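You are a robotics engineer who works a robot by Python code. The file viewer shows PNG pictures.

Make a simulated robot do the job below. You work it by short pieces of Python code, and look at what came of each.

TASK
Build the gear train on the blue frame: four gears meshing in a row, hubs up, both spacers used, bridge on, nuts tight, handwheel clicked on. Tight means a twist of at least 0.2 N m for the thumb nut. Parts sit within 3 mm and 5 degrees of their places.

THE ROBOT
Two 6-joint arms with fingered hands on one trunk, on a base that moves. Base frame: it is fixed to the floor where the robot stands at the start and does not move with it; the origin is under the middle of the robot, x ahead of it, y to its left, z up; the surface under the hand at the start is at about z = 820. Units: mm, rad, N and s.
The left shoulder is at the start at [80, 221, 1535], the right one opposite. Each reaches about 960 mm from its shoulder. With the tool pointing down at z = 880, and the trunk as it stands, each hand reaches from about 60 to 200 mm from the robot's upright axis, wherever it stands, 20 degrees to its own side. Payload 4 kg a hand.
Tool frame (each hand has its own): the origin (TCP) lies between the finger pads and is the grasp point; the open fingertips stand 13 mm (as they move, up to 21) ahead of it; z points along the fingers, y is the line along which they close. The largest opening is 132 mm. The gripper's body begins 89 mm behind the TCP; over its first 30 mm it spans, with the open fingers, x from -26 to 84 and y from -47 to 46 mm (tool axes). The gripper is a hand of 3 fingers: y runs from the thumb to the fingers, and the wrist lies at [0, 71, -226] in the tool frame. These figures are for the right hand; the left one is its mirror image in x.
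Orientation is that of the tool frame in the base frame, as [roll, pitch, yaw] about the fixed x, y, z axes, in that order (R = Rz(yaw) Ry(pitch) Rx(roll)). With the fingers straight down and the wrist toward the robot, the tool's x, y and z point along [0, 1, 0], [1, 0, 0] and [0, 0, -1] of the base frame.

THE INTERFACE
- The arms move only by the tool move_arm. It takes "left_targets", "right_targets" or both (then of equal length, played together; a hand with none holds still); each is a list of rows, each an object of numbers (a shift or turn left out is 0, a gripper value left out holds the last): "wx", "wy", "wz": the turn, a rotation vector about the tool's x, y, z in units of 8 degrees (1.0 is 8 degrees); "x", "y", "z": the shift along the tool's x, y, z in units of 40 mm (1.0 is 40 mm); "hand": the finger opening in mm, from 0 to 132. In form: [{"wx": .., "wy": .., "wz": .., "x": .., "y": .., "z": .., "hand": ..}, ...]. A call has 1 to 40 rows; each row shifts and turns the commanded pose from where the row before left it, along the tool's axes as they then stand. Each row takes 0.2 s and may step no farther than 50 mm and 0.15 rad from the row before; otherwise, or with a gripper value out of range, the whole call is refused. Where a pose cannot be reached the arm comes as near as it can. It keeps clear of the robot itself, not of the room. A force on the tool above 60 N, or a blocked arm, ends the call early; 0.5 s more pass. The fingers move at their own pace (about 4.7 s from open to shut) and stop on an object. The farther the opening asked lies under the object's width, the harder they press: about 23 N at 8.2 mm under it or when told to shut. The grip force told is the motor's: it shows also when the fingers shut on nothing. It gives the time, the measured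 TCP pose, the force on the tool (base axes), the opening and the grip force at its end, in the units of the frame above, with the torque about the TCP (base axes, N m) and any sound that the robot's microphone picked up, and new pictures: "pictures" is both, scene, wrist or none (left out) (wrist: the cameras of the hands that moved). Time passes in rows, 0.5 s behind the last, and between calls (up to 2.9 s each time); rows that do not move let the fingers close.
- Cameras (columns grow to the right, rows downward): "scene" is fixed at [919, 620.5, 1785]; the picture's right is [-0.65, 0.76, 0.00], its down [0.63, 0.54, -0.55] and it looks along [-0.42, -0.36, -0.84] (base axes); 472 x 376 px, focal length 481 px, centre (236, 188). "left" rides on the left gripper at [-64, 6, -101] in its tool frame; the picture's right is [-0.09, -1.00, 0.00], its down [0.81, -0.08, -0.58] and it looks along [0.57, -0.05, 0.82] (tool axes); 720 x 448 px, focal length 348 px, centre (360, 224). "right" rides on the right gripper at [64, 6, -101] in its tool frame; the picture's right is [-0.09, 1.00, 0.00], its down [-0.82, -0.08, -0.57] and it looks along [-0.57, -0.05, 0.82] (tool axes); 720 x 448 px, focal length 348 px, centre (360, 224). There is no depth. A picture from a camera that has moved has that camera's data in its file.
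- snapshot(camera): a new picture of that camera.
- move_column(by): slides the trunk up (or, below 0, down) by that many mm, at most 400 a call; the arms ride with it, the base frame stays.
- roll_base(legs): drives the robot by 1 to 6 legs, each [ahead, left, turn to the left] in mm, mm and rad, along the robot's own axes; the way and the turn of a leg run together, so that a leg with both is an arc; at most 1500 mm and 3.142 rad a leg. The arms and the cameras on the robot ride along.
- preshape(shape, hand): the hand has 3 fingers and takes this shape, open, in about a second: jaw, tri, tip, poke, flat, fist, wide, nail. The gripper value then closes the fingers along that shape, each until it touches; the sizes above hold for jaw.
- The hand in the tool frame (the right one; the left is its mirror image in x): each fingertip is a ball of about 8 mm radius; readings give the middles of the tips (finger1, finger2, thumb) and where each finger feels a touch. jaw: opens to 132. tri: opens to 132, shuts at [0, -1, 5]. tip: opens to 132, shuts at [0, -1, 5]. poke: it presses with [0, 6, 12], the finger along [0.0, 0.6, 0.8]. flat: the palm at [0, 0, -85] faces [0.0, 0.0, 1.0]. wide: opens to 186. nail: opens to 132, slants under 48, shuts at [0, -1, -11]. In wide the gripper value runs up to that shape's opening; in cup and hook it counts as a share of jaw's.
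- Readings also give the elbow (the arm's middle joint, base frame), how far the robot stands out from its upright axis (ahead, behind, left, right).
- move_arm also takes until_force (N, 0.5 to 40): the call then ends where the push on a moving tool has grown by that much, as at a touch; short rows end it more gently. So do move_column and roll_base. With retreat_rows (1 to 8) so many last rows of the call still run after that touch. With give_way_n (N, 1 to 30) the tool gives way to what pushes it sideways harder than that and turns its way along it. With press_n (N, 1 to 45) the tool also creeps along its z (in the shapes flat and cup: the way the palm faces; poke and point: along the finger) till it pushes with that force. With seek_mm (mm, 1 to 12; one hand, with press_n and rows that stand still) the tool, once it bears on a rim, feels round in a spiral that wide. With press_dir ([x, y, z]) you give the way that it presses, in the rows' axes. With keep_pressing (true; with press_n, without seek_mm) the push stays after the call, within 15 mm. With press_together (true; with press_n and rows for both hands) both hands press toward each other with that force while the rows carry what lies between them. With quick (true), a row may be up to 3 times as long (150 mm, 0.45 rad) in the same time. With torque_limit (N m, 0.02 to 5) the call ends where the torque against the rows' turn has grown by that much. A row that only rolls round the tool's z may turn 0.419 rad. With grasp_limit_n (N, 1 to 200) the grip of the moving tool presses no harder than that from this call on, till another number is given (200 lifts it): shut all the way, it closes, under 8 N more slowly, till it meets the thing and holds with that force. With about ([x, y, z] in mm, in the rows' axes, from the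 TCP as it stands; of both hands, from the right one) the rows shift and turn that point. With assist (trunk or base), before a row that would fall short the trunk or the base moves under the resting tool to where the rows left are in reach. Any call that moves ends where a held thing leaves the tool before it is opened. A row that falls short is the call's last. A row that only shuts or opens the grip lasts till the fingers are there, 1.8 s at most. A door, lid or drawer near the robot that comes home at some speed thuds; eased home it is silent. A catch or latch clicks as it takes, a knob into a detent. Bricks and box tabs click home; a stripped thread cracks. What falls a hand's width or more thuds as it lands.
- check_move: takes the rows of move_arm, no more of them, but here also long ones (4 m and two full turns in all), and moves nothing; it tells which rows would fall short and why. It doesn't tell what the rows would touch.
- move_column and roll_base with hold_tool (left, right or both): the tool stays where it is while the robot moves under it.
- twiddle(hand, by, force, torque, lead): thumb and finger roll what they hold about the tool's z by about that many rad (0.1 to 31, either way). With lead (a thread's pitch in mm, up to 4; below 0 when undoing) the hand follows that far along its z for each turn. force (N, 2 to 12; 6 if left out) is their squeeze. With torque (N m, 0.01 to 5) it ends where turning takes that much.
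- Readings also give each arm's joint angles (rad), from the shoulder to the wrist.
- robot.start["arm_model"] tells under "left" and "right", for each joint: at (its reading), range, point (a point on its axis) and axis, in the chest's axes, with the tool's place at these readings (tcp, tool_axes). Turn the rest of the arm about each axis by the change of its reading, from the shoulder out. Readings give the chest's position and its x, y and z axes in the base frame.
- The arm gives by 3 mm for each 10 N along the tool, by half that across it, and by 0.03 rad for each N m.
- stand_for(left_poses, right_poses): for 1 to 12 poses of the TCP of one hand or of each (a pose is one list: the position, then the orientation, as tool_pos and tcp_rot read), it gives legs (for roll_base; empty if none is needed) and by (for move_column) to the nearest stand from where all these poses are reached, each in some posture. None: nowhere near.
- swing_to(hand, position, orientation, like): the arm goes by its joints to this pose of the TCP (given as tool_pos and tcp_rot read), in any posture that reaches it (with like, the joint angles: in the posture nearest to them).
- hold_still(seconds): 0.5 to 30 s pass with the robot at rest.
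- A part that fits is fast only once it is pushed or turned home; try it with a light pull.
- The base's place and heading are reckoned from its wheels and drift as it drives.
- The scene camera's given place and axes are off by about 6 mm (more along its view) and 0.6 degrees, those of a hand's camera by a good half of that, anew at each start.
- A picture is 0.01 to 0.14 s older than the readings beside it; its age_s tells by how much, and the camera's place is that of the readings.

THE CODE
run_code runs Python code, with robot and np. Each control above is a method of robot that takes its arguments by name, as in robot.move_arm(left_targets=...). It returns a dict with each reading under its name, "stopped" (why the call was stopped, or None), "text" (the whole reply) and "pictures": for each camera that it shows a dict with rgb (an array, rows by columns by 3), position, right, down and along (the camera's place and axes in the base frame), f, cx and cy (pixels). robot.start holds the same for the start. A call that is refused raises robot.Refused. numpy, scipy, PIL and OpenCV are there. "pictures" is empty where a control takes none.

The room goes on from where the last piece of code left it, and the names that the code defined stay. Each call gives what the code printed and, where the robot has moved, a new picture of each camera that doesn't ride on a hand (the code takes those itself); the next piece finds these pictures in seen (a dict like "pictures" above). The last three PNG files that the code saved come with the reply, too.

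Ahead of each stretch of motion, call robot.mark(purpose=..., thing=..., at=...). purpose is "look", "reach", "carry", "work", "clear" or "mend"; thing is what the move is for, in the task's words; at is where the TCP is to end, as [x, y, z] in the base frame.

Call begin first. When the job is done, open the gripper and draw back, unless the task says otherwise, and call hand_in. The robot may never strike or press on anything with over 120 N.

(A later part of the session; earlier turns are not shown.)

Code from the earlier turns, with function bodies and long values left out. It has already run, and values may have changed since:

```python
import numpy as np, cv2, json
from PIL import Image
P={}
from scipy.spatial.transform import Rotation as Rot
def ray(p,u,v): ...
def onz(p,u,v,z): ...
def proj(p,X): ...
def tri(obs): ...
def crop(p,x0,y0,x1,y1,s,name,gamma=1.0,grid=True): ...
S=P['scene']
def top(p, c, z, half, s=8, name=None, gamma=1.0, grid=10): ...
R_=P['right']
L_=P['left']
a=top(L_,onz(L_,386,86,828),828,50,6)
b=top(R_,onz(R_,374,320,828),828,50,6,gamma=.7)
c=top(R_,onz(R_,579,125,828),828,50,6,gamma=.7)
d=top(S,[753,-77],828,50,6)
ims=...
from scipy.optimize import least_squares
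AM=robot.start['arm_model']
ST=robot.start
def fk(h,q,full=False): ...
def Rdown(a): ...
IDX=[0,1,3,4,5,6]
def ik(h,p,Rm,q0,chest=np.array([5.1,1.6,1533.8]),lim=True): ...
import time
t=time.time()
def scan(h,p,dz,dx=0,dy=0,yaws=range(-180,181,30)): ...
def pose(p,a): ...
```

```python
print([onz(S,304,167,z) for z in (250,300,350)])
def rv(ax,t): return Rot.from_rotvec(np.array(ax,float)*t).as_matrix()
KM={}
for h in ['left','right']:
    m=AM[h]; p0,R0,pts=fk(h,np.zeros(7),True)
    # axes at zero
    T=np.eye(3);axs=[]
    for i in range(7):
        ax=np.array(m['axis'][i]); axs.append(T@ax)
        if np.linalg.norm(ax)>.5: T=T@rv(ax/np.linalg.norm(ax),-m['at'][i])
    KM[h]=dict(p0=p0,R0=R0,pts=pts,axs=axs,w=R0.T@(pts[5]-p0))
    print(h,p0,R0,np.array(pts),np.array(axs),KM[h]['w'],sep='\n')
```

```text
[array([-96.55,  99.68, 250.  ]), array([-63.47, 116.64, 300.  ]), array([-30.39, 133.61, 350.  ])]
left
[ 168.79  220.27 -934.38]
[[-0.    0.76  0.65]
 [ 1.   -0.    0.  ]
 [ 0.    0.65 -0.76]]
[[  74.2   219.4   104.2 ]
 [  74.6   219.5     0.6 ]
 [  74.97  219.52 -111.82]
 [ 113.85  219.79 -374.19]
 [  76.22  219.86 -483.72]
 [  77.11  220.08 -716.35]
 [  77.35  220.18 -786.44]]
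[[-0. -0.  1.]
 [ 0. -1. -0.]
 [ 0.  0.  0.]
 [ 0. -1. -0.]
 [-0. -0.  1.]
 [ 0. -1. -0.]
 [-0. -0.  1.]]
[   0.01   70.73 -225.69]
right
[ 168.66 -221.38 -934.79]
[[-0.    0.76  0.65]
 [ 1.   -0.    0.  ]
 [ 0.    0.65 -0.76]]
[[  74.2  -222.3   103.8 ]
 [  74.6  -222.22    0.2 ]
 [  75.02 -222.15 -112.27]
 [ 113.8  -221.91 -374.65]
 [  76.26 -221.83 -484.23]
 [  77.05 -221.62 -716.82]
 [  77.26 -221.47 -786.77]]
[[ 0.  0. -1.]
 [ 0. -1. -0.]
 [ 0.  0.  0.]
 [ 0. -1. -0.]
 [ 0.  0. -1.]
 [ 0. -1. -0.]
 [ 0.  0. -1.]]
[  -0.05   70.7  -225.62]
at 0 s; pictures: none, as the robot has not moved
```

```python
c40,s40=np.cos(np.radians(40)),np.sin(np.radians(40))
R00=np.array([[0,c40,s40],[1,0,0],[0,s40,-c40]])
def Rz(t): c,s=np.cos(t),np.sin(t); return np.array([[c,-s,0],[s,c,0],[0,0,1]])
def Ry(t): c,s=np.cos(t),np.sin(t); return np.array([[c,0,s],[0,1,0],[-s,0,c]])
L1=np.hypot(38,375);L2=np.hypot(38,342.2);A1=np.arctan2(38,375);A2=np.arctan2(38,342.2)
RG=np.array(AM['left']['range'])
def aik(h,p,Rm,chest,flip=False):
    sg=1 if h=='left' else -1
    sh=np.asarray(chest,float)+[74.6,221*sg-1.4,-3]
    w=np.asarray(p,float)+Rm@[0,70.7,-225.7]; d=w-sh
    y=np.arctan2(d[1],d[0]); r=np.hypot(d[0],d[1]); D=np.linalg.norm(d)
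    if D>L1+L2: return None,-(D-L1-L2)/100-0.2,None,w
    bend=np.pi-np.arccos((L1**2+L2**2-D**2)/(2*L1*L2))
    u=np.arctan2(r,-d[2])-np.arccos((L1**2+D**2-L2**2)/(2*L1*D))
    q2=u-A1;q4=bend+A1+A2
    el=sh+L1*np.array([np.sin(u)*np.cos(y),np.sin(u)*np.sin(y),-np.cos(u)])
    M=(Rz(y)@Ry(-q2-q4)).T@Rm@R00.T
    b=np.arccos(np.clip(M[2,2],-1,1)); a=np.arctan2(M[1,2],M[0,2]); c=np.arctan2(M[2,1],-M[2,0])
    if flip: b=-b;a=(a+2*np.pi)%(2*np.pi)-np.pi;c=(c+2*np.pi)%(2*np.pi)-np.pi
    q=np.array([sg*y,q2,0,q4,sg*a,-b,sg*c])
    mg=np.minimum(q-RG[:,0],RG[:,1]-q)[IDX].min()
    return q,min(mg,bend-0.2,abs(b)-0.1),el,w
for h in ['left','right']:
    print(aik(h,ST[h+'_tool_pos'],Rot.from_euler('xyz',ST[h+'_tcp_rot']).as_matrix(),ST['chest position']),ST[h+'_joint angles'])
LY=range(-180,-40,10);RY=range(0,200,10)
tasks=[('left','sp1',[391,576],[826,950],LY),('left','sp2',[525,613],[830,950],LY),('left','pinion',[650,489],[870,980],LY),('left','nut2',[452,487],[826,950],LY),('left','white',[800,224],[835,930],LY),
('left','pin2',[435,180],[850,960],range(-175,-155,5)),('left','pin3',[438,128],[850,960],range(-175,-155,5)),('left','hole',[457,260],[870,980],range(-175,-140,5)),('left','postL',[475,317],[890,980],LY),
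('right','gold',[720,48],[850,950],RY),('right','steel',[552,-160],[850,950],RY),('right','nut1',[857,59],[826,900],RY),('right','wheel',[240,-312],[835,960],range(-60,200,10)),('right','bridge',[628,160],[840,960],[168]),
('right','fr',[450,197],[890,980],[168]),('right','pin2',[435,180],[870,980],[160,168]),('right','postR',[425,78],[890,980],RY)]
def evalstand(ch,verbose=False):
    worst=9
    for h,n,xy,zs,ys in tasks:
        ms=[min(aik(h,xy+[z],Rdown(a),ch)[1] for z in zs) for a in ys]
        worst=min(worst,max(ms))
        if verbose:
            a=list(ys)[int(np.argmax(ms))]; r=aik(h,xy+[zs[0]],Rdown(a),ch)
            print(h,n,round(max(ms),2),[a for a,m in zip(ys,ms) if m>0.08],r[0],r[2])
    return worst
res=[]
for dx in range(50,251,25):
  for dy in range(0,301,50):
    for dz in range(-250,1,50):
        res.append((round(evalstand(np.array([5+dx,2+dy,1534+dz])),2),dx,dy,dz))
res.sort(reverse=True);print(res[:25])
_,dx,dy,dz=res[0];evalstand(np.array([5+dx,2+dy,1534+dz]),True)
```

```text
(array([ 0.  ,  0.66,  0.  ,  0.96,  0.  , -1.82, -0.  ]), np.float64(0.18574174005764843), array([ 338.97,  221.44, 1257.22]), array([ 682.67,  221.75, 1236.73])) [0.0, 0.641, 0.0, 0.988, 0.0, -1.824, 0.0]
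(array([-0.51,  0.84,  0.  ,  0.56,  0.36, -2.01,  0.56]), np.float64(0.002081888290184075), array([ 344.04,  -71.34, 1307.52]), array([ 631.76,   91.34, 1211.09])) [-0.517, 0.806, 0.0, 0.613, 0.36, -2.021, 0.574]
[(np.float64(0.26), 225, 150, 0), (np.float64(0.24), 225, 200, 0), (np.float64(0.24), 200, 250, 0), (np.float64(0.24), 200, 200, 0), (np.float64(0.23), 225, 100, 0), (np.float64(0.22), 250, 200, 0), (np.float64(0.22), 225, 250, 0), (np.float64(0.21), 250, 150, 0), (np.float64(0.21), 225, 300, 0), (np.float64(0.19), 250, 300, 0), (np.float64(0.19), 250, 250, 0), (np.float64(0.19), 175, 150, -50), (np.float64(0.18), 250, 100, 0), (np.float64(0.17), 250, 50, 0), (np.float64(0.16), 200, 150, 0), (np.float64(0.16), 200, 150, -50), (np.float64(0.16), 175, 200, -50), (np.float64(0.16), 150, 250, -50), (np.float64(0.16), 150, 200, -50), (np.float64(0.15), 175, 100, -50), (np.float64(0.14), 125, 150, -100), (np.float64(0.13), 225, 150, -50), (np.float64(0.13), 200, 200, -50), (np.float64(0.13), 175, 250, -50), (np.float64(0.12), 200, 100, -50)]
left sp1 0.41 [-180, -170, -160, -150, -140, -130, -120, -100, -90, -80, -70, -60, -50] [ 0.85 -0.43  0.    1.75 -0.73 -1.28 -1.52] [ 224.23  280.02 1174.32]
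left sp2 0.59 [-180, -170, -160, -150, -120, -110, -100, -90, -80, -70, -60, -50] [ 0.64 -0.21  0.    1.59 -0.69 -1.13 -1.81] [ 272.35  347.79 1156.22]
left pinion 0.57 [-180, -150, -140, -130, -120, -110, -100, -90, -80, -70] [ 0.18 -0.16  0.    1.67 -0.59 -1.09 -2.11] [ 280.9   367.31 1154.85]
left nut2 0.36 [-180, -170, -160, -150, -130, -120, -110, -100, -90, -80, -70, -60, -50] [ 0.28 -0.51  0.    1.8  -0.73 -1.28 -1.46] [ 159.39  329.97 1185.67]
left white 0.64 [-180, -170, -160, -150, -140, -130, -120, -110, -100] [-0.38  0.28  0.    1.05 -0.6  -0.86 -2.12] [ 434.01  319.78 1180.81]
left pin2 0.4 [-175, -170, -165, -160] [-1.28 -0.42  0.    1.81 -0.71 -1.36 -1.54] [ 271.02  484.26 1172.88]
left pin3 0.4 [-175, -170, -165, -160] [-1.32 -0.3   0.    1.73 -0.71 -1.36 -1.6 ] [ 286.07  445.09 1161.78]
left hole 0.29 [-175, -170, -165, -160, -155, -150, -145] [-1.02 -0.52  0.    1.93 -0.7  -1.49 -1.43] [ 223.88  501.58 1186.53]
left postL 0.27 [-180, -170, -160, -150, -140, -130, -120, -110] [-0.72 -0.57  0.    2.02 -0.7  -1.49 -1.48] [ 176.72  482.91 1194.36]
right gold 0.69 [100, 110, 120, 130, 140, 150, 160, 170, 180] [-0.41  0.04  0.    1.4  -0.63 -1.07 -2.  ] [ 352.02  -49.81 1157.64]
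right steel 0.48 [70, 80, 90, 100, 110, 120, 130, 140, 150, 170, 180, 190] [ 0.08 -0.36  0.    1.77 -0.7  -1.28 -1.67] [ 208.81  -62.26 1166.54]
right nut1 0.34 [140, 150, 160, 170, 180] [-0.29  0.45  0.    0.75 -0.51 -0.62 -2.35] [ 493.91  -14.84 1209.84]
right wheel 0.32 [-10, 0, 10, 20, 30, 40, 50, 60] [ 1.55 -0.36  0.    1.73 -0.72 -1.32 -1.55] [ 302.45   27.66 1167.07]
right bridge 0.64 [168] [-0.77 -0.05  0.    1.47 -0.65 -1.08 -1.95] [ 319.38  -56.15 1154.64]
right fr 0.28 [168] [-1.31 -0.23  0.    1.79 -0.7  -1.53 -1.61] [ 291.67 -118.24 1157.35]
right pin2 0.26 [160, 168] [-1.34 -0.28  0.    1.77 -0.7  -1.5  -1.53] [ 289.7  -134.88 1159.93]
right postR 0.29 [150, 160, 170, 180, 190] [-1.27 -0.53  0.    2.   -0.7  -1.52 -1.47] [ 258.09 -219.14 1187.81]
at 0 s; pictures: none, as the robot has not moved
```

```python
LOG=[]; PICS=[]
def Rof(r,h): return Rot.from_euler('xyz',r[h+'_tcp_rot']).as_matrix()
def yawof(Rm): return np.degrees(np.arctan2(Rm[1,1],Rm[0,1]))
def keep(r):
    global ST
    if 'left_tool_pos' in r: ST=r
    LOG.append({k:v for k,v in r.items() if k!='pictures'})
    for c,p in r.get('pictures',{}).items():
        p=dict(p);p['cam']=c;p['id']=len(PICS)
        if c!='scene': p['tp']=np.array(ST[c+'_tool_pos']);p['tR']=Rof(ST,c);p['tips']=ST[c+'_fingertips']
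        PICS.append(p)
    return r
for c in P: keep({'pictures':{c:P[c]}})
def snap(c,name=None,gamma=0.8):
    keep(robot.snapshot(camera=c)); p=PICS[-1]
    if name: crop(p,0,0,p['rgb'].shape[1],p['rgb'].shape[0],2 if c!='scene' else 3,name,gamma)
    print('pic',p['id'],c); return p
robot.mark(purpose='reach',thing='the gears and the blue frame',at=[943,396,1005])
r=keep(robot.roll_base(legs=[[215,175,0]]));print(r['text'])
snap('scene','scene.png',1);snap('left','left.png');snap('right','right.png');
```

```text
t: 3.0
left_tool_pos: [943.1, 399.6, 1004.8]
left_tcp_rot: [2.646, 0.001, 1.576]
left_force: [-0.6, 0.2, -0.2]
left_ft_torque: [0.0, 0.02, 0.03]
left_opening: 132.1
left_gripper_force: 0.0
left_shape: jaw
left_fingertips: [[-12.9, 73.9, 5.1], [11.8, 74.0, 5.5], [-0.3, -75.3, 4.4]]
left_joint angles: [0.0, 0.641, 0.0, 0.988, 0.0, -1.826, 0.0]
left_elbow: [548.7, 397.2, 1258.9]
right_tool_pos: [775.2, 268.0, 986.2]
right_tcp_rot: [-3.139, 0.001, 1.579]
right_force: [-0.2, -0.8, -0.3]
right_ft_torque: [-0.02, 0.0, -0.02]
right_opening: 131.8
right_gripper_force: 0.0
right_shape: jaw
right_fingertips: [[12.5, 73.9, 5.1], [-12.0, 73.7, 5.0], [0.2, -75.1, 3.5]]
right_joint angles: [-0.517, 0.81, 0.0, 0.606, 0.36, -2.019, 0.572]
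right_elbow: [556.2, 104.1, 1303.3]
trunk travel left (down, up): [-787.0, 53.0]
robot x, y, heading: [213.6, 172.6, 0.004]
stands out: [806.0, 290.0, 293.0, 318.0]
chest position: [221.3, 175.6, 1534.4]
chest axes: [[1.0, 0.0068, -0.0028], [-0.0068, 1.0, -0.0004], [0.0028, 0.0004, 1.0]]
pic 4 scene
pic 5 left
pic 6 right
at 3 s; pictures: scene, scene.png, left.png, right.png
```

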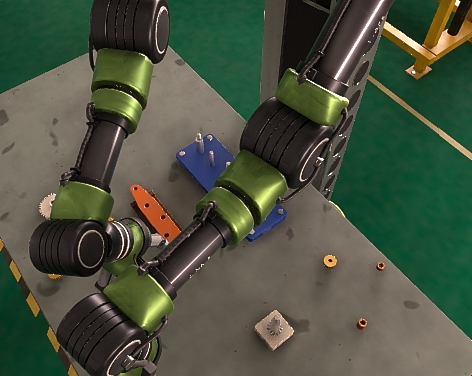

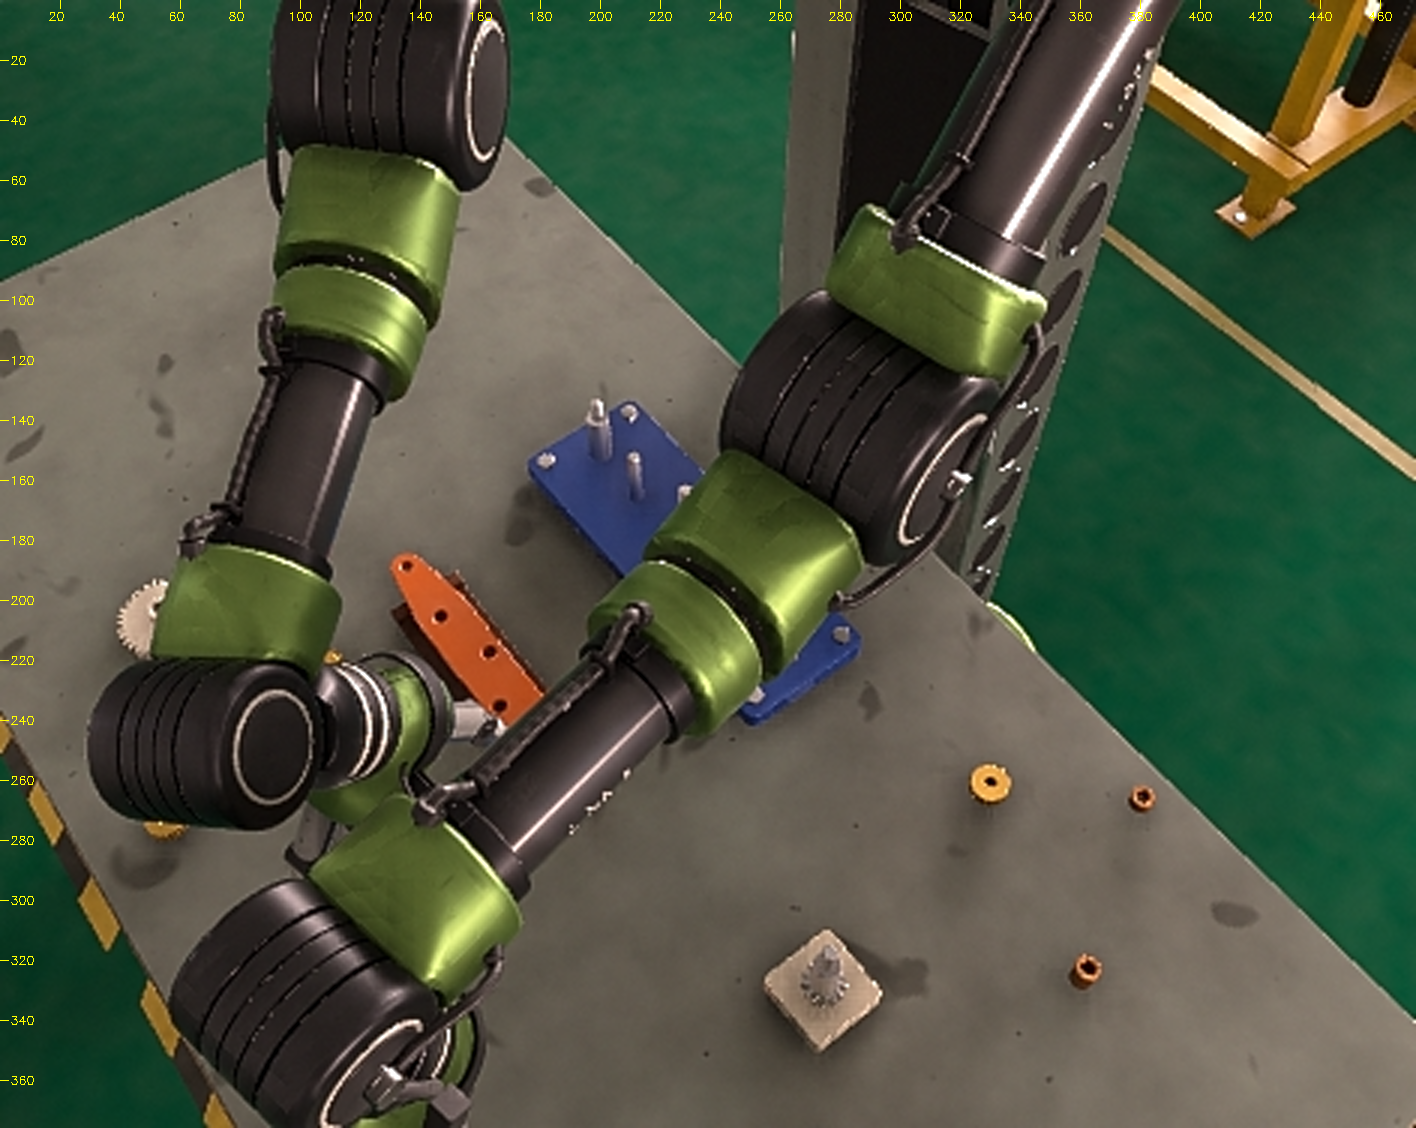

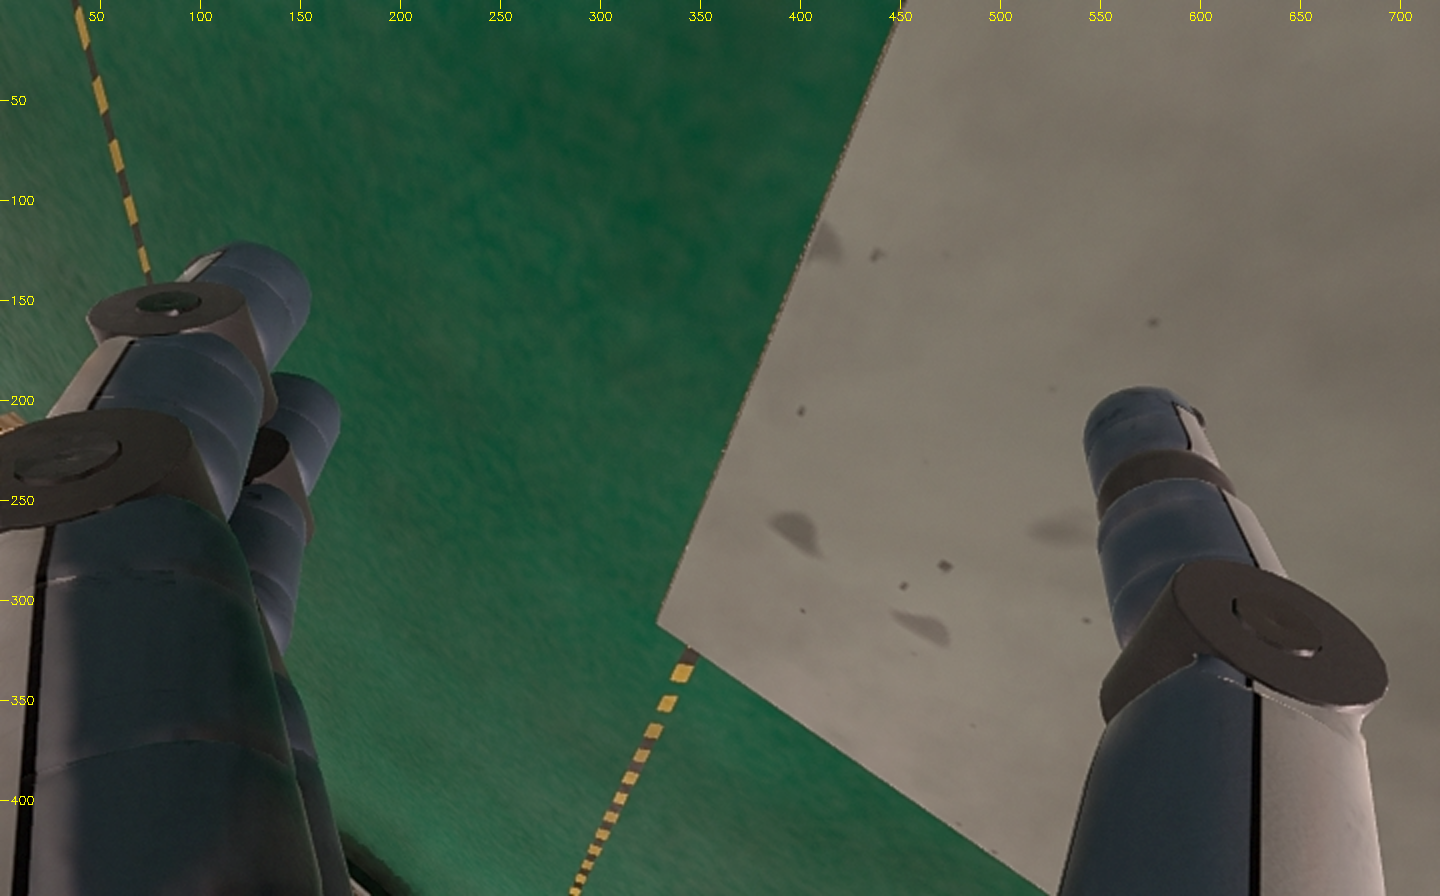

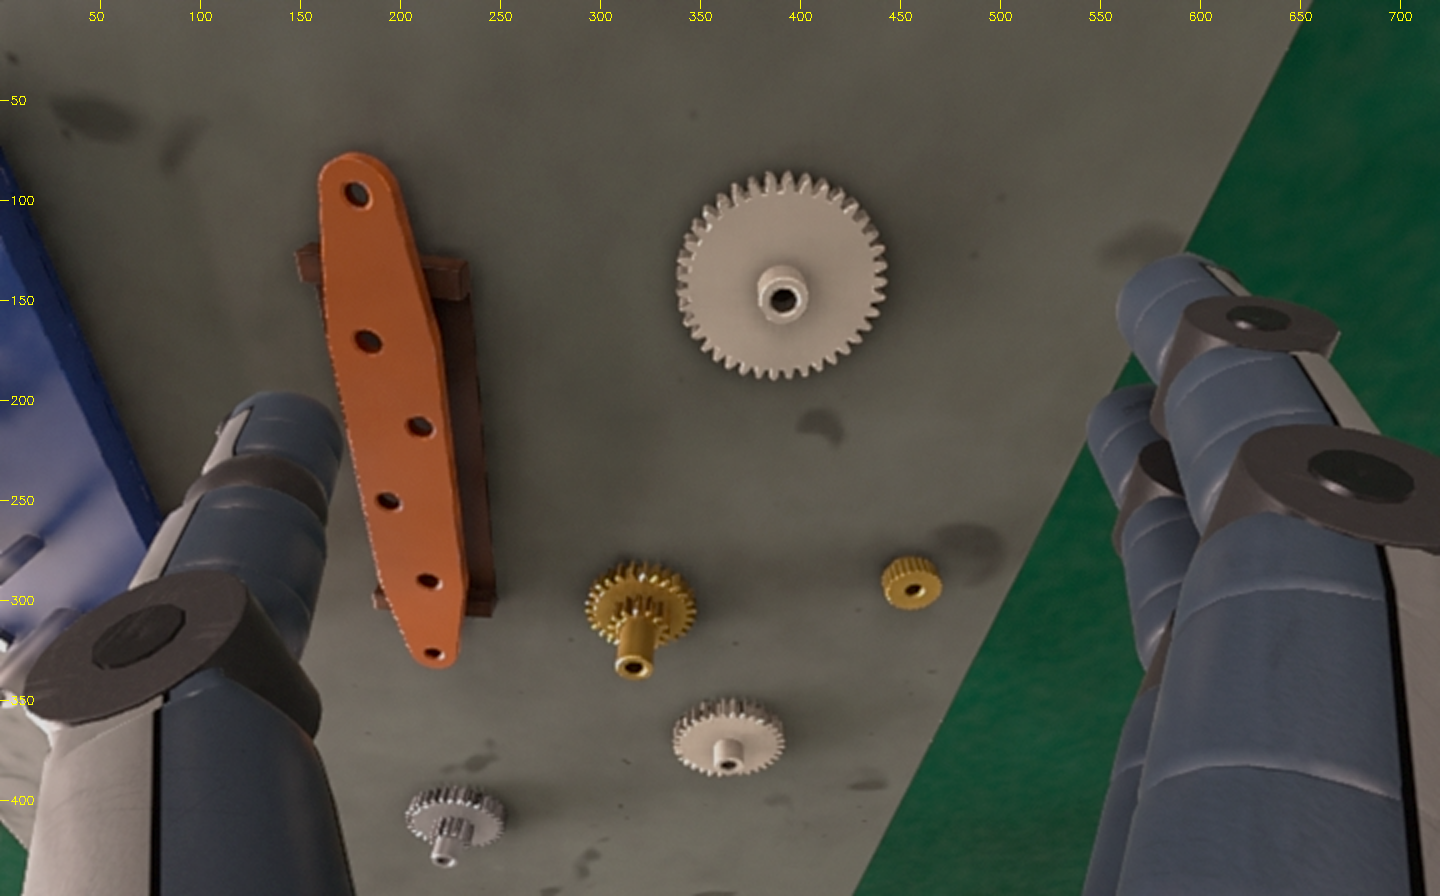

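```python
p2=PICS[2];p6=PICS[6];p1=PICS[1];S2=PICS[4]
print(tri([(p2,850/2,314/2),(p6,434/2,654/2)]))
print(tri([(p2,898/2,161/2),(p6,430/2,582/2)]))
print(tri([(p2,748/2,680/2),(p6,443/2,860/2)]))
print(tri([(p1,756/2,182/2),(p6,783/2,300/2)]))
for z in (845,850):
    H=np.array([onz(p6,u/2,v/2,z) for u,v in [(357,194),(368,342),(421,427),(389,501),(430,582),(434,654)]])
    print(H,np.linalg.norm(np.diff(H,axis=0),axis=1),np.linalg.norm(H[0]-H[-1]))
ims=[top(p6,onz(p6,u/2,v/2,830),830,50,5,gamma=.8) for u,v in [(783,280),(640,610),(728,742),(456,822),(912,588)]]+[top(p2,[552,-160],830,50,5,gamma=.8)]
Image.fromarray(np.vstack([np.hstack(ims[i:i+3]) for i in (0,3)])).save('a.png')
top(p6,[630,160],848,150,3.5,'b.png',.7,20)
```

```text
(array([603.08,  44.46, 847.52]), [array([-0.46, -0.48]), array([0.32, 0.36])])
(array([618.02,  96.86, 846.7 ]), [array([-0.46, -0.49]), array([0.34, 0.32])])
(array([ 551.6 , -147.22,  863.32]), [array([-0.3, -0.5]), array([0.16, 0.44])])
(array([797.69, 225.36, 841.46]), [array([3.27, 2.52]), array([3.65, 1.98])])
[[652.36 279.12 845.  ]
 [635.27 225.03 845.  ]
 [642.61 185.15 845.  ]
 [615.02 147.49 845.  ]
 [616.69  95.66 845.  ]
 [601.06  42.03 845.  ]] [56.73 40.55 46.68 51.86 55.86] 242.57567337782467
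[[655.01 280.24 850.  ]
 [638.28 227.27 850.  ]
 [645.47 188.22 850.  ]
 [618.45 151.33 850.  ]
 [620.09 100.57 850.  ]
 [604.78  48.05 850.  ]] [55.55 39.71 45.72 50.79 54.7 ] 237.56170741300815
at 3 s; pictures: a.png, b.png
```

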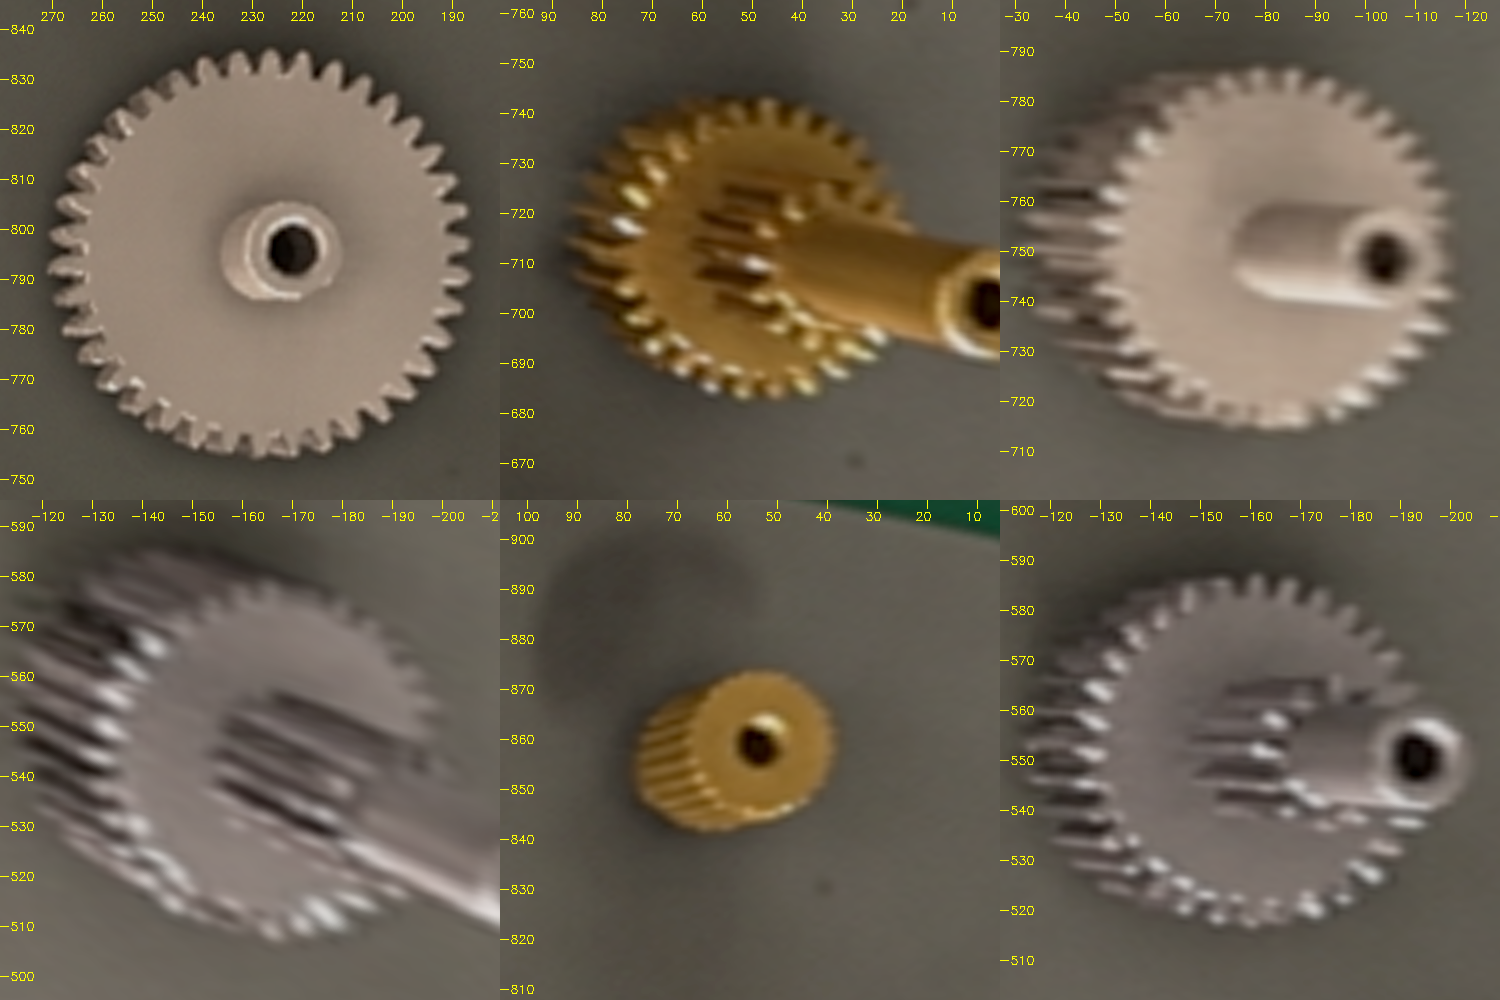

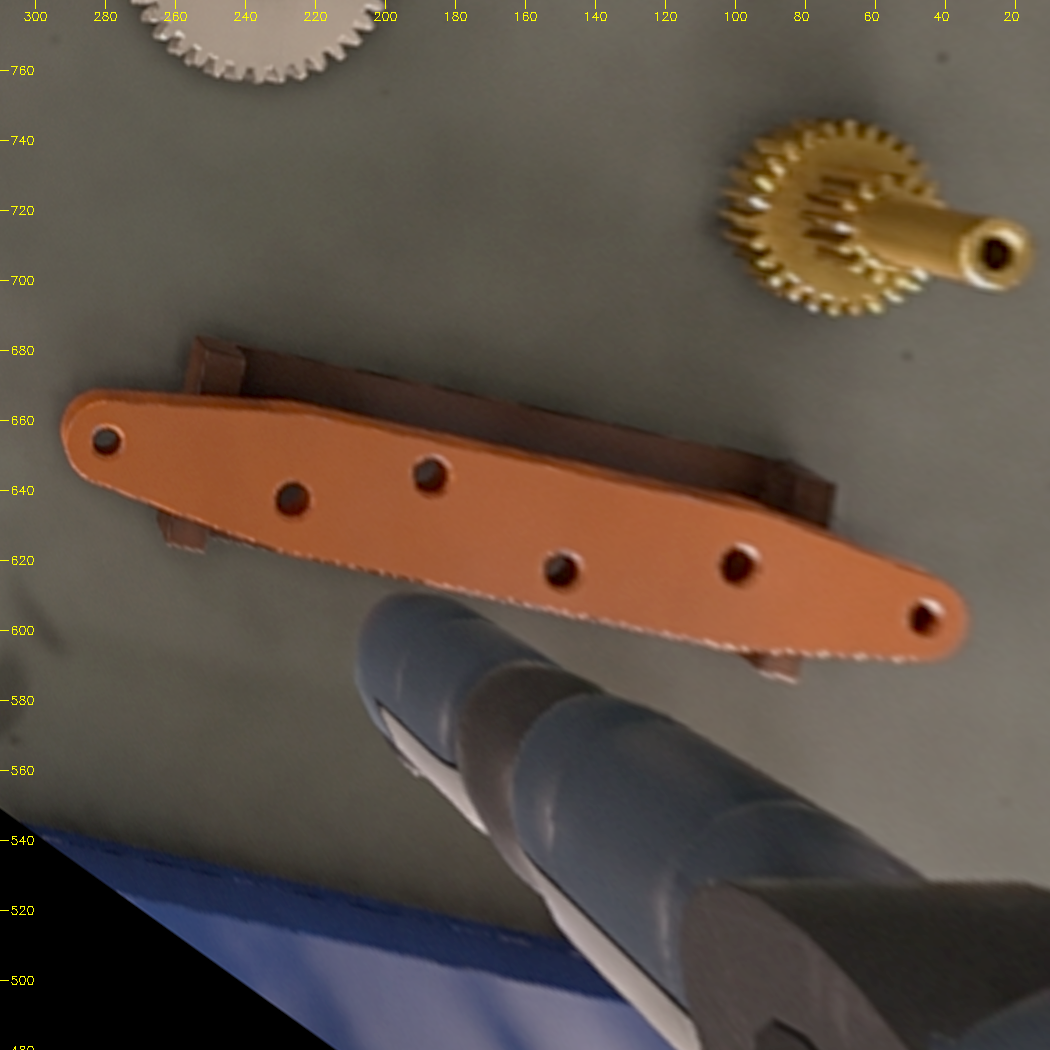

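```python
from scipy.spatial.transform import Slerp
def cur(h): return np.array(ST[h+'_tool_pos']),Rof(ST,h)
def chest(): return np.array(ST['chest position'])
def torows(p,Rm,poses,hand=None):
    rows=[]
    for i,(p1,R1) in enumerate(poses):
        d=Rm.T@(p1-p)/40; w=np.degrees(Rot.from_matrix(Rm.T@R1).as_rotvec())/8
        row=dict(zip(['x','y','z','wx','wy','wz'],map(float,np.r_[d,w])))
        hv=hand[i] if isinstance(hand,(list,np.ndarray)) else hand
        if hv is not None: row['hand']=float(hv)
        rows.append(row);p,Rm=p1,R1
    return rows
def ease(n):
    # trapezoid speed profile, n steps
    k=max(1,min(3,n//3)); v=np.minimum(1,np.minimum(np.arange(1,n+1),np.arange(n,0,-1))/(k+1.)); return np.cumsum(v)/v.sum()
def resample(dense,step=38,astep=0.125,n=None):
    c=[0]
    for (a,A),(b,B) in zip(dense[:-1],dense[1:]):
        c.append(c[-1]+max(np.linalg.norm(b-a)/step,Rot.from_matrix(A.T@B).magnitude()/astep,1e-6))
    c=np.array(c)
    if n is None:
        n=1
        while np.diff(np.r_[0,ease(n)]).max()*c[-1]>1: n+=1
    s=np.clip(ease(n)*c[-1],0,c[-1])
    Pp=np.array([d[0] for d in dense]); sl=Slerp(c,Rot.from_matrix([d[1] for d in dense]))
    return [(np.array([np.interp(t,c,Pp[:,k]) for k in range(3)]),sl(t).as_matrix()) for t in s]
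def jdense(h,p1,R1):
    p0,R0=cur(h); q0=np.array(ST[h+'_joint angles']); q1=aik(h,p1,R1,chest())[0]
    a0,A0=fk(h,q0);a1,A1_=fk(h,q1);out=[]
    e0=Rot.from_matrix(R0@A0.T).as_rotvec();e1=Rot.from_matrix(R1@A1_.T).as_rotvec()
    for t in np.linspace(0,1,60):
        a,A=fk(h,q0+(q1-q0)*t)
        out.append((a+(p0-a0)*(1-t)+(p1-a1)*t,(Rot.from_rotvec(e0*(1-t)+e1*t)*Rot.from_matrix(A)).as_matrix()))
    return out
def report(h,poses):
    for p,Rm in poses:
        q,m,el,w=aik(h,p,Rm,chest()); print(p,round(yawof(Rm)),round(np.degrees(np.arccos(min(1,-Rm[2,2])))),q,round(m,2),w)
dl=jdense('left',np.array([650,489,985.]),Rdown(-120));dr=jdense('right',np.array([714,48,960.]),Rdown(130))
n=max(len(resample(dl)),len(resample(dr)));pl=resample(dl,n=n);pr=resample(dr,n=n)
report('left',pl[::2]);report('right',pr[::2])
rl=torows(*cur('left'),pl,50);rr=torows(*cur('right'),pr,50)
print(robot.check_move(left_targets=rl,right_targets=rr)['text'])
```

```text
[ 942.09  399.45 1003.54] -1 29 [ 0.01  0.64  0.    0.98 -0.01 -1.82 -0.03] 0.19 [ 895.11  400.3  1235.34]
[935.62 398.7  997.69] -9 31 [ 0.01  0.59  0.    1.05 -0.04 -1.8  -0.17] 0.21 [ 880.49  403.75 1227.64]
[920.17 397.83 989.57] -23 33 [ 0.02  0.51  0.    1.16 -0.1  -1.75 -0.4 ] 0.25 [ 855.78  408.87 1216.89]
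[898.9  398.12 982.55] -37 34 [ 0.03  0.43  0.    1.26 -0.16 -1.71 -0.63] 0.29 [ 829.59  413.44 1208.16]
[872.52 400.42 976.39] -52 34 [ 0.04  0.35  0.    1.37 -0.21 -1.67 -0.85] 0.34 [ 802.15  417.43 1201.55]
[841.91 405.47 971.19] -65 32 [ 0.05  0.26  0.    1.47 -0.27 -1.63 -1.08] 0.38 [ 773.65  420.81 1197.12]
[808.07 413.86 967.38] -77 28 [ 0.06  0.18  0.    1.57 -0.32 -1.59 -1.3 ] 0.42 [ 744.3   423.53 1194.93]
[771.97 425.92 965.61] -88 23 [ 0.07  0.1   0.    1.67 -0.38 -1.55 -1.52] 0.46 [ 714.3   425.6  1194.98]
[734.58 441.7  966.76] -99 17 [ 0.08  0.02  0.    1.77 -0.43 -1.51 -1.74] 0.5 [ 683.83  427.   1197.3 ]
[696.76 460.97 971.81] -108 10 [ 0.09 -0.05  0.    1.87 -0.49 -1.47 -1.96] 0.54 [ 653.12  427.74 1201.88]
[663.9  480.21 980.16] -117 3 [ 0.1  -0.12  0.    1.96 -0.54 -1.43 -2.15] 0.58 [ 626.19  427.87 1207.7 ]
[650. 489. 985.] -120 0 [ 0.1  -0.15  0.    2.   -0.56 -1.41 -2.23] 0.57 [ 614.65  427.77 1210.7 ]
[777.59 267.69 983.74] 2 1 [-0.52  0.83  0.    0.57  0.34 -2.    0.53] 0.01 [ 845.38  266.87 1210.32]
[788.3  265.72 972.89] 8 7 [-0.51  0.77  0.    0.65  0.28 -1.97  0.37] 0.04 [ 839.42  256.95 1203.64]
[800.43 260.63 960.19] 20 15 [-0.5   0.69  0.    0.78  0.18 -1.93  0.12] 0.08 [ 828.1   240.64 1194.23]
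[805.87 252.47 951.85] 32 21 [-0.48  0.61  0.    0.9   0.07 -1.88 -0.13] 0.13 [ 814.7   223.9  1186.47]
[804.71 240.44 946.39] 46 25 [-0.47  0.53  0.    1.01 -0.03 -1.83 -0.39] 0.18 [ 799.34  206.89 1180.45]
[797.67 223.76 942.71] 61 26 [-0.45  0.45  0.    1.13 -0.13 -1.78 -0.64] 0.23 [ 782.15  189.72 1176.25]
[785.95 201.78 940.33] 77 26 [-0.44  0.38  0.    1.24 -0.23 -1.73 -0.89] 0.28 [ 763.29  172.53 1173.94]
[770.94 174.1  939.44] 92 23 [-0.42  0.3   0.    1.35 -0.33 -1.68 -1.14] 0.33 [ 742.91  155.46 1173.55]
[754.03 140.73 940.89] 105 18 [-0.41  0.22  0.    1.46 -0.43 -1.63 -1.39] 0.38 [ 721.21  138.61 1175.1 ]
[736.3  102.1  946.02] 117 11 [-0.4   0.15  0.    1.57 -0.53 -1.58 -1.63] 0.43 [ 698.38  122.12 1178.62]
[720.67  64.76 954.77] 126 4 [-0.39  0.08  0.    1.67 -0.62 -1.54 -1.84] 0.47 [ 677.64  108.06 1183.27]
[714.  48. 960.] 130 0 [-0.38  0.05  0.    1.71 -0.66 -1.52 -1.93] 0.49 [ 668.55  102.16 1185.7 ]
every row is in reach
left fingertips at the last pose, as now bent (base frame): [[602.0, 430.0, 979.0], [622.0, 418.0, 979.0], [686.0, 553.0, 981.0]]
right fingertips at the last pose, as now bent (base frame): [[657.0, 97.0, 956.0], [675.0, 112.0, 956.0], [762.0, -10.0, 957.0]]
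at 3 s; pictures: scene
```

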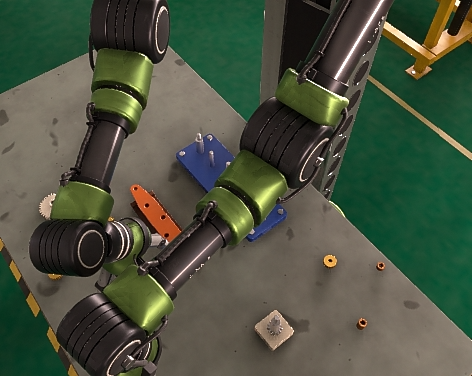

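```python
def brief(r,h):
    print('t',r['t'],'stop:',r['stopped'],'|',h,r[h+'_tool_pos'],'yaw %.1f'%yawof(Rof(r,h)),'z-axis',np.round(Rof(r,h)[:2,2],4).tolist(),'F',r[h+'_force'],'T',r[h+'_ft_torque'],'open',r[h+'_opening'],'gf',r[h+'_gripper_force'])
    std=('t:','left_tool','left_tcp','left_force:','left_ft','left_open','left_grip','left_shape','left_fingertips','left_joint','left_elbow','right_tool','right_tcp','right_force:','right_ft','right_open','right_grip','right_shape','right_fingertips','right_joint','right_elbow','trunk travel','robot x','stands out','chest ')
    for l in r['text'].split('\n'):
        if not l.startswith(std): print('   ',l)
robot.mark(purpose='reach',thing='pinion gear shaft (left hand) and gold gear (right hand)',at=[650,489,985])
r=keep(robot.move_arm(left_targets=rl,right_targets=rr));print(r['text'])
snap('left','left.png');snap('right','right.png');
```

```text
t: 8.8
left_tool_pos: [648.8, 489.8, 984.2]
left_tcp_rot: [3.141, 0.0, -0.522]
left_force: [-0.4, -0.5, -0.4]
left_ft_torque: [0.0, -0.01, -0.02]
left_opening: 49.1
left_gripper_force: 0.1
left_shape: jaw
left_fingertips: [[-11.7, 33.5, 5.7], [12.4, 32.8, 6.2], [-0.8, -33.9, 4.6]]
left_joint angles: [0.093, -0.159, 0.0, 1.991, -0.56, -1.407, -2.222]
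left_elbow: [275.0, 392.9, 1158.3]
right_tool_pos: [713.7, 48.0, 959.5]
right_tcp_rot: [3.141, -0.001, -2.449]
right_force: [1.0, 0.6, 1.2]
right_ft_torque: [-0.03, -0.02, 0.01]
right_opening: 49.7
right_gripper_force: 0.0
right_shape: jaw
right_fingertips: [[12.1, 32.9, 5.8], [-11.8, 32.9, 5.5], [-0.4, -34.2, 4.1]]
right_joint angles: [-0.375, 0.042, 0.0, 1.712, -0.661, -1.515, -1.925]
right_elbow: [348.2, -24.8, 1157.7]
left joints allow a turn about the tool's z of: [0.698, -0.873]
right joints allow a turn about the tool's z of: [0.698, -0.873]
trunk travel left (down, up): [-787.0, 53.0]
robot x, y, heading: [213.6, 172.6, 0.004]
stands out: [549.0, 290.0, 379.0, 313.0]
chest position: [219.5, 174.3, 1535.0]
chest axes: [[1.0, 0.0068, -0.0017], [-0.0068, 1.0, -0.0004], [0.0017, 0.0004, 1.0]]
pic 7 left
pic 8 right
at 9 s; pictures: scene, left.png, right.png
```

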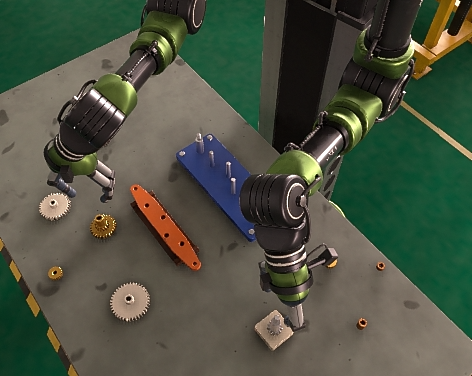

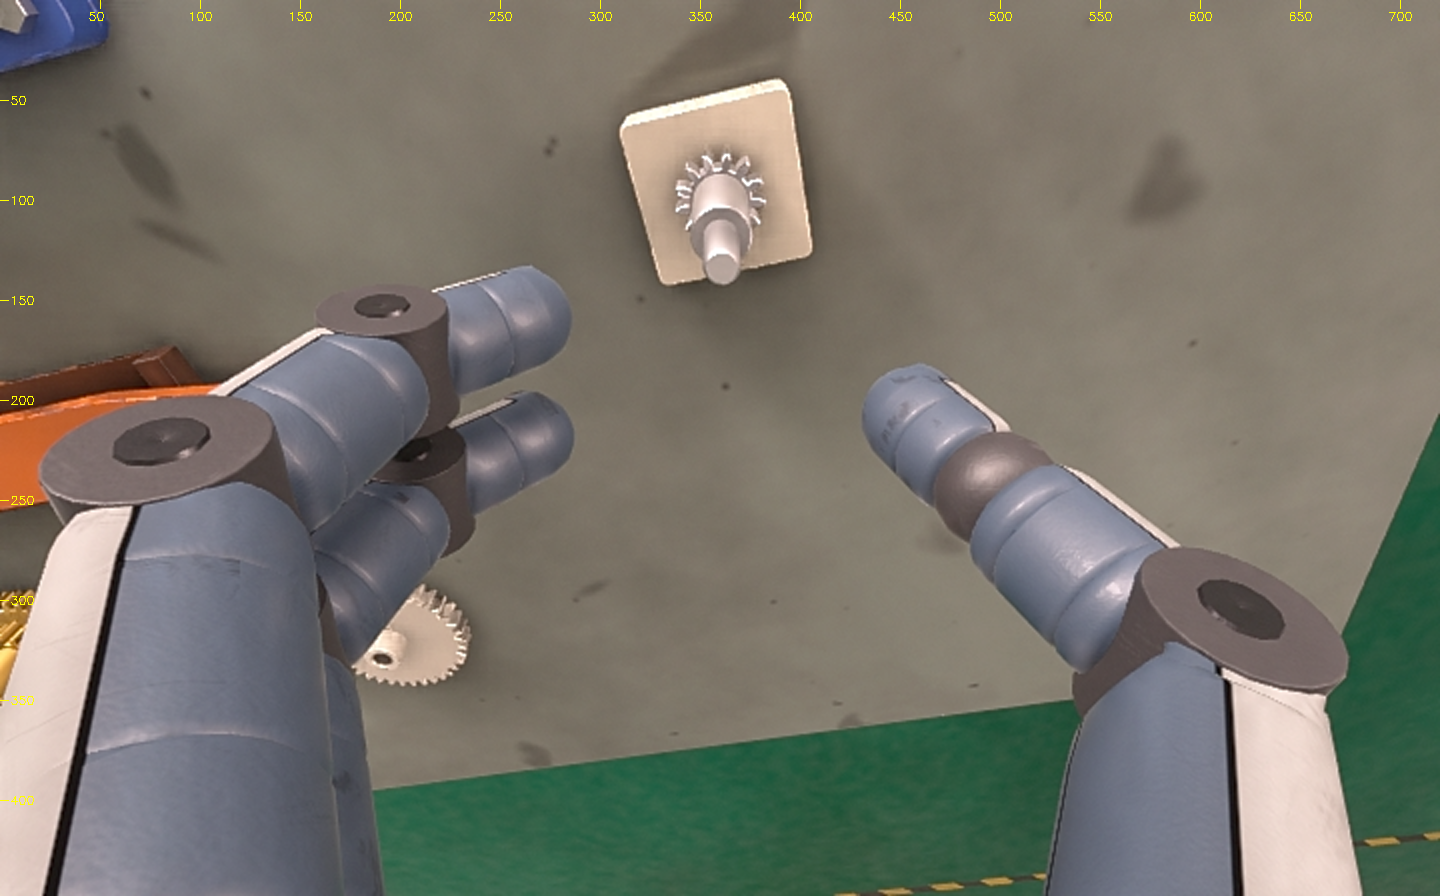

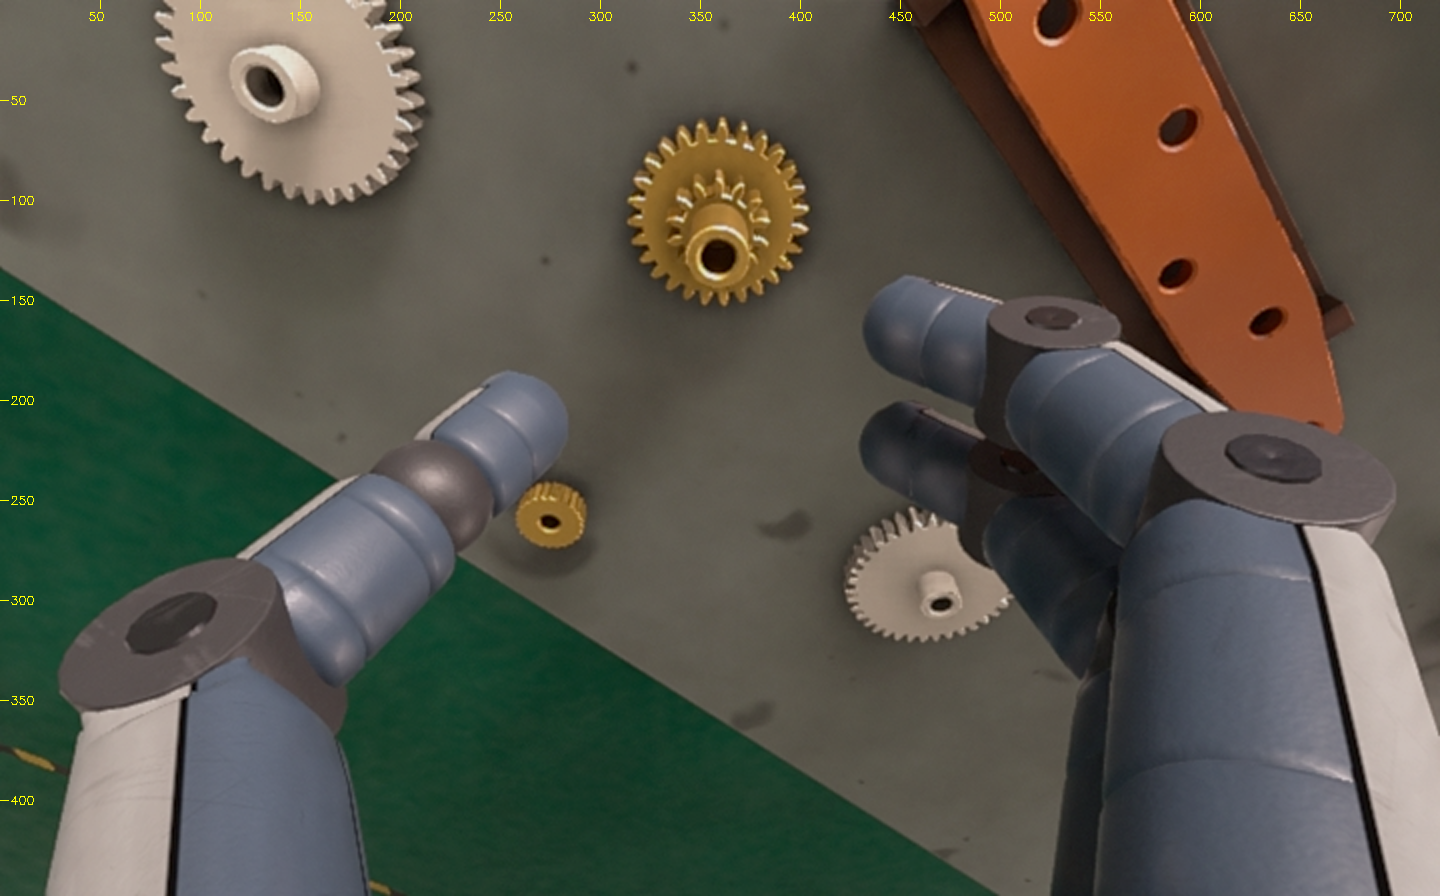

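```python
for p in PICS:
    if p['cam']!='scene':
        print(p['id'],p['cam'],p['tR'].T@(p['position']-p['tp']),np.round(p['tR'].T@p['along'],4).tolist(),np.round(p['tR'].T@p['right'],4).tolist())
def drawpts(a,x0,y0,s,uv,col=(255,0,0),closed=True):
    q=np.round((np.asarray(uv)-[x0,y0])*s*16-8).astype(np.int32)
    cv2.polylines(a,[q],closed,col,1,cv2.LINE_AA,4)
def sph(p,C,r,n=60):
    d=C-p['position'];D=np.linalg.norm(d);d=d/D
    e1=np.cross(d,p['down']);e1/=np.linalg.norm(e1);e2=np.cross(d,e1);t=np.linspace(0,2*np.pi,n,endpoint=False)
    rr=r*D/np.sqrt(D*D-r*r)
    return proj(p,C+rr*(np.outer(np.cos(t),e1)+np.outer(np.sin(t),e2)))
ims=[]
for i in (7,8):
    p=PICS[i];a=crop(p,220,120,500,260,5,None,.8)
    for t in p['tips']: drawpts(a,220,120,5,sph(p,p['tp']+p['tR']@t,8.3))
    ims.append(a)
Image.fromarray(np.vstack(ims)).save('a.png')
crop(PICS[7],300,30,420,150,8,'b.png',1.3)
crop(PICS[8],305,50,415,160,9,'c.png',.9);
```

```text
1 left [ -65.47    5.37 -100.65] [0.5721, -0.0518, 0.8185] [-0.0913, -0.9959, 0.0007]
2 right [  64.9     4.75 -101.67] [-0.5733, -0.0527, 0.8177] [-0.0916, 0.9958, -0.0001]
5 left [ -66.07    5.43 -100.55] [0.573, -0.0521, 0.818] [-0.0945, -0.9955, 0.0028]
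6 right [  65.25    5.98 -100.78] [-0.5715, -0.0534, 0.8188] [-0.0936, 0.9956, -0.0004]
7 left [ -63.23    6.67 -101.1 ] [0.5705, -0.0552, 0.8195] [-0.0927, -0.9957, -0.0025]
8 right [  65.41    6.69 -101.13] [-0.5731, -0.0546, 0.8177] [-0.0925, 0.9958, 0.0016]
at 9 s; pictures: a.png, b.png, c.png
```

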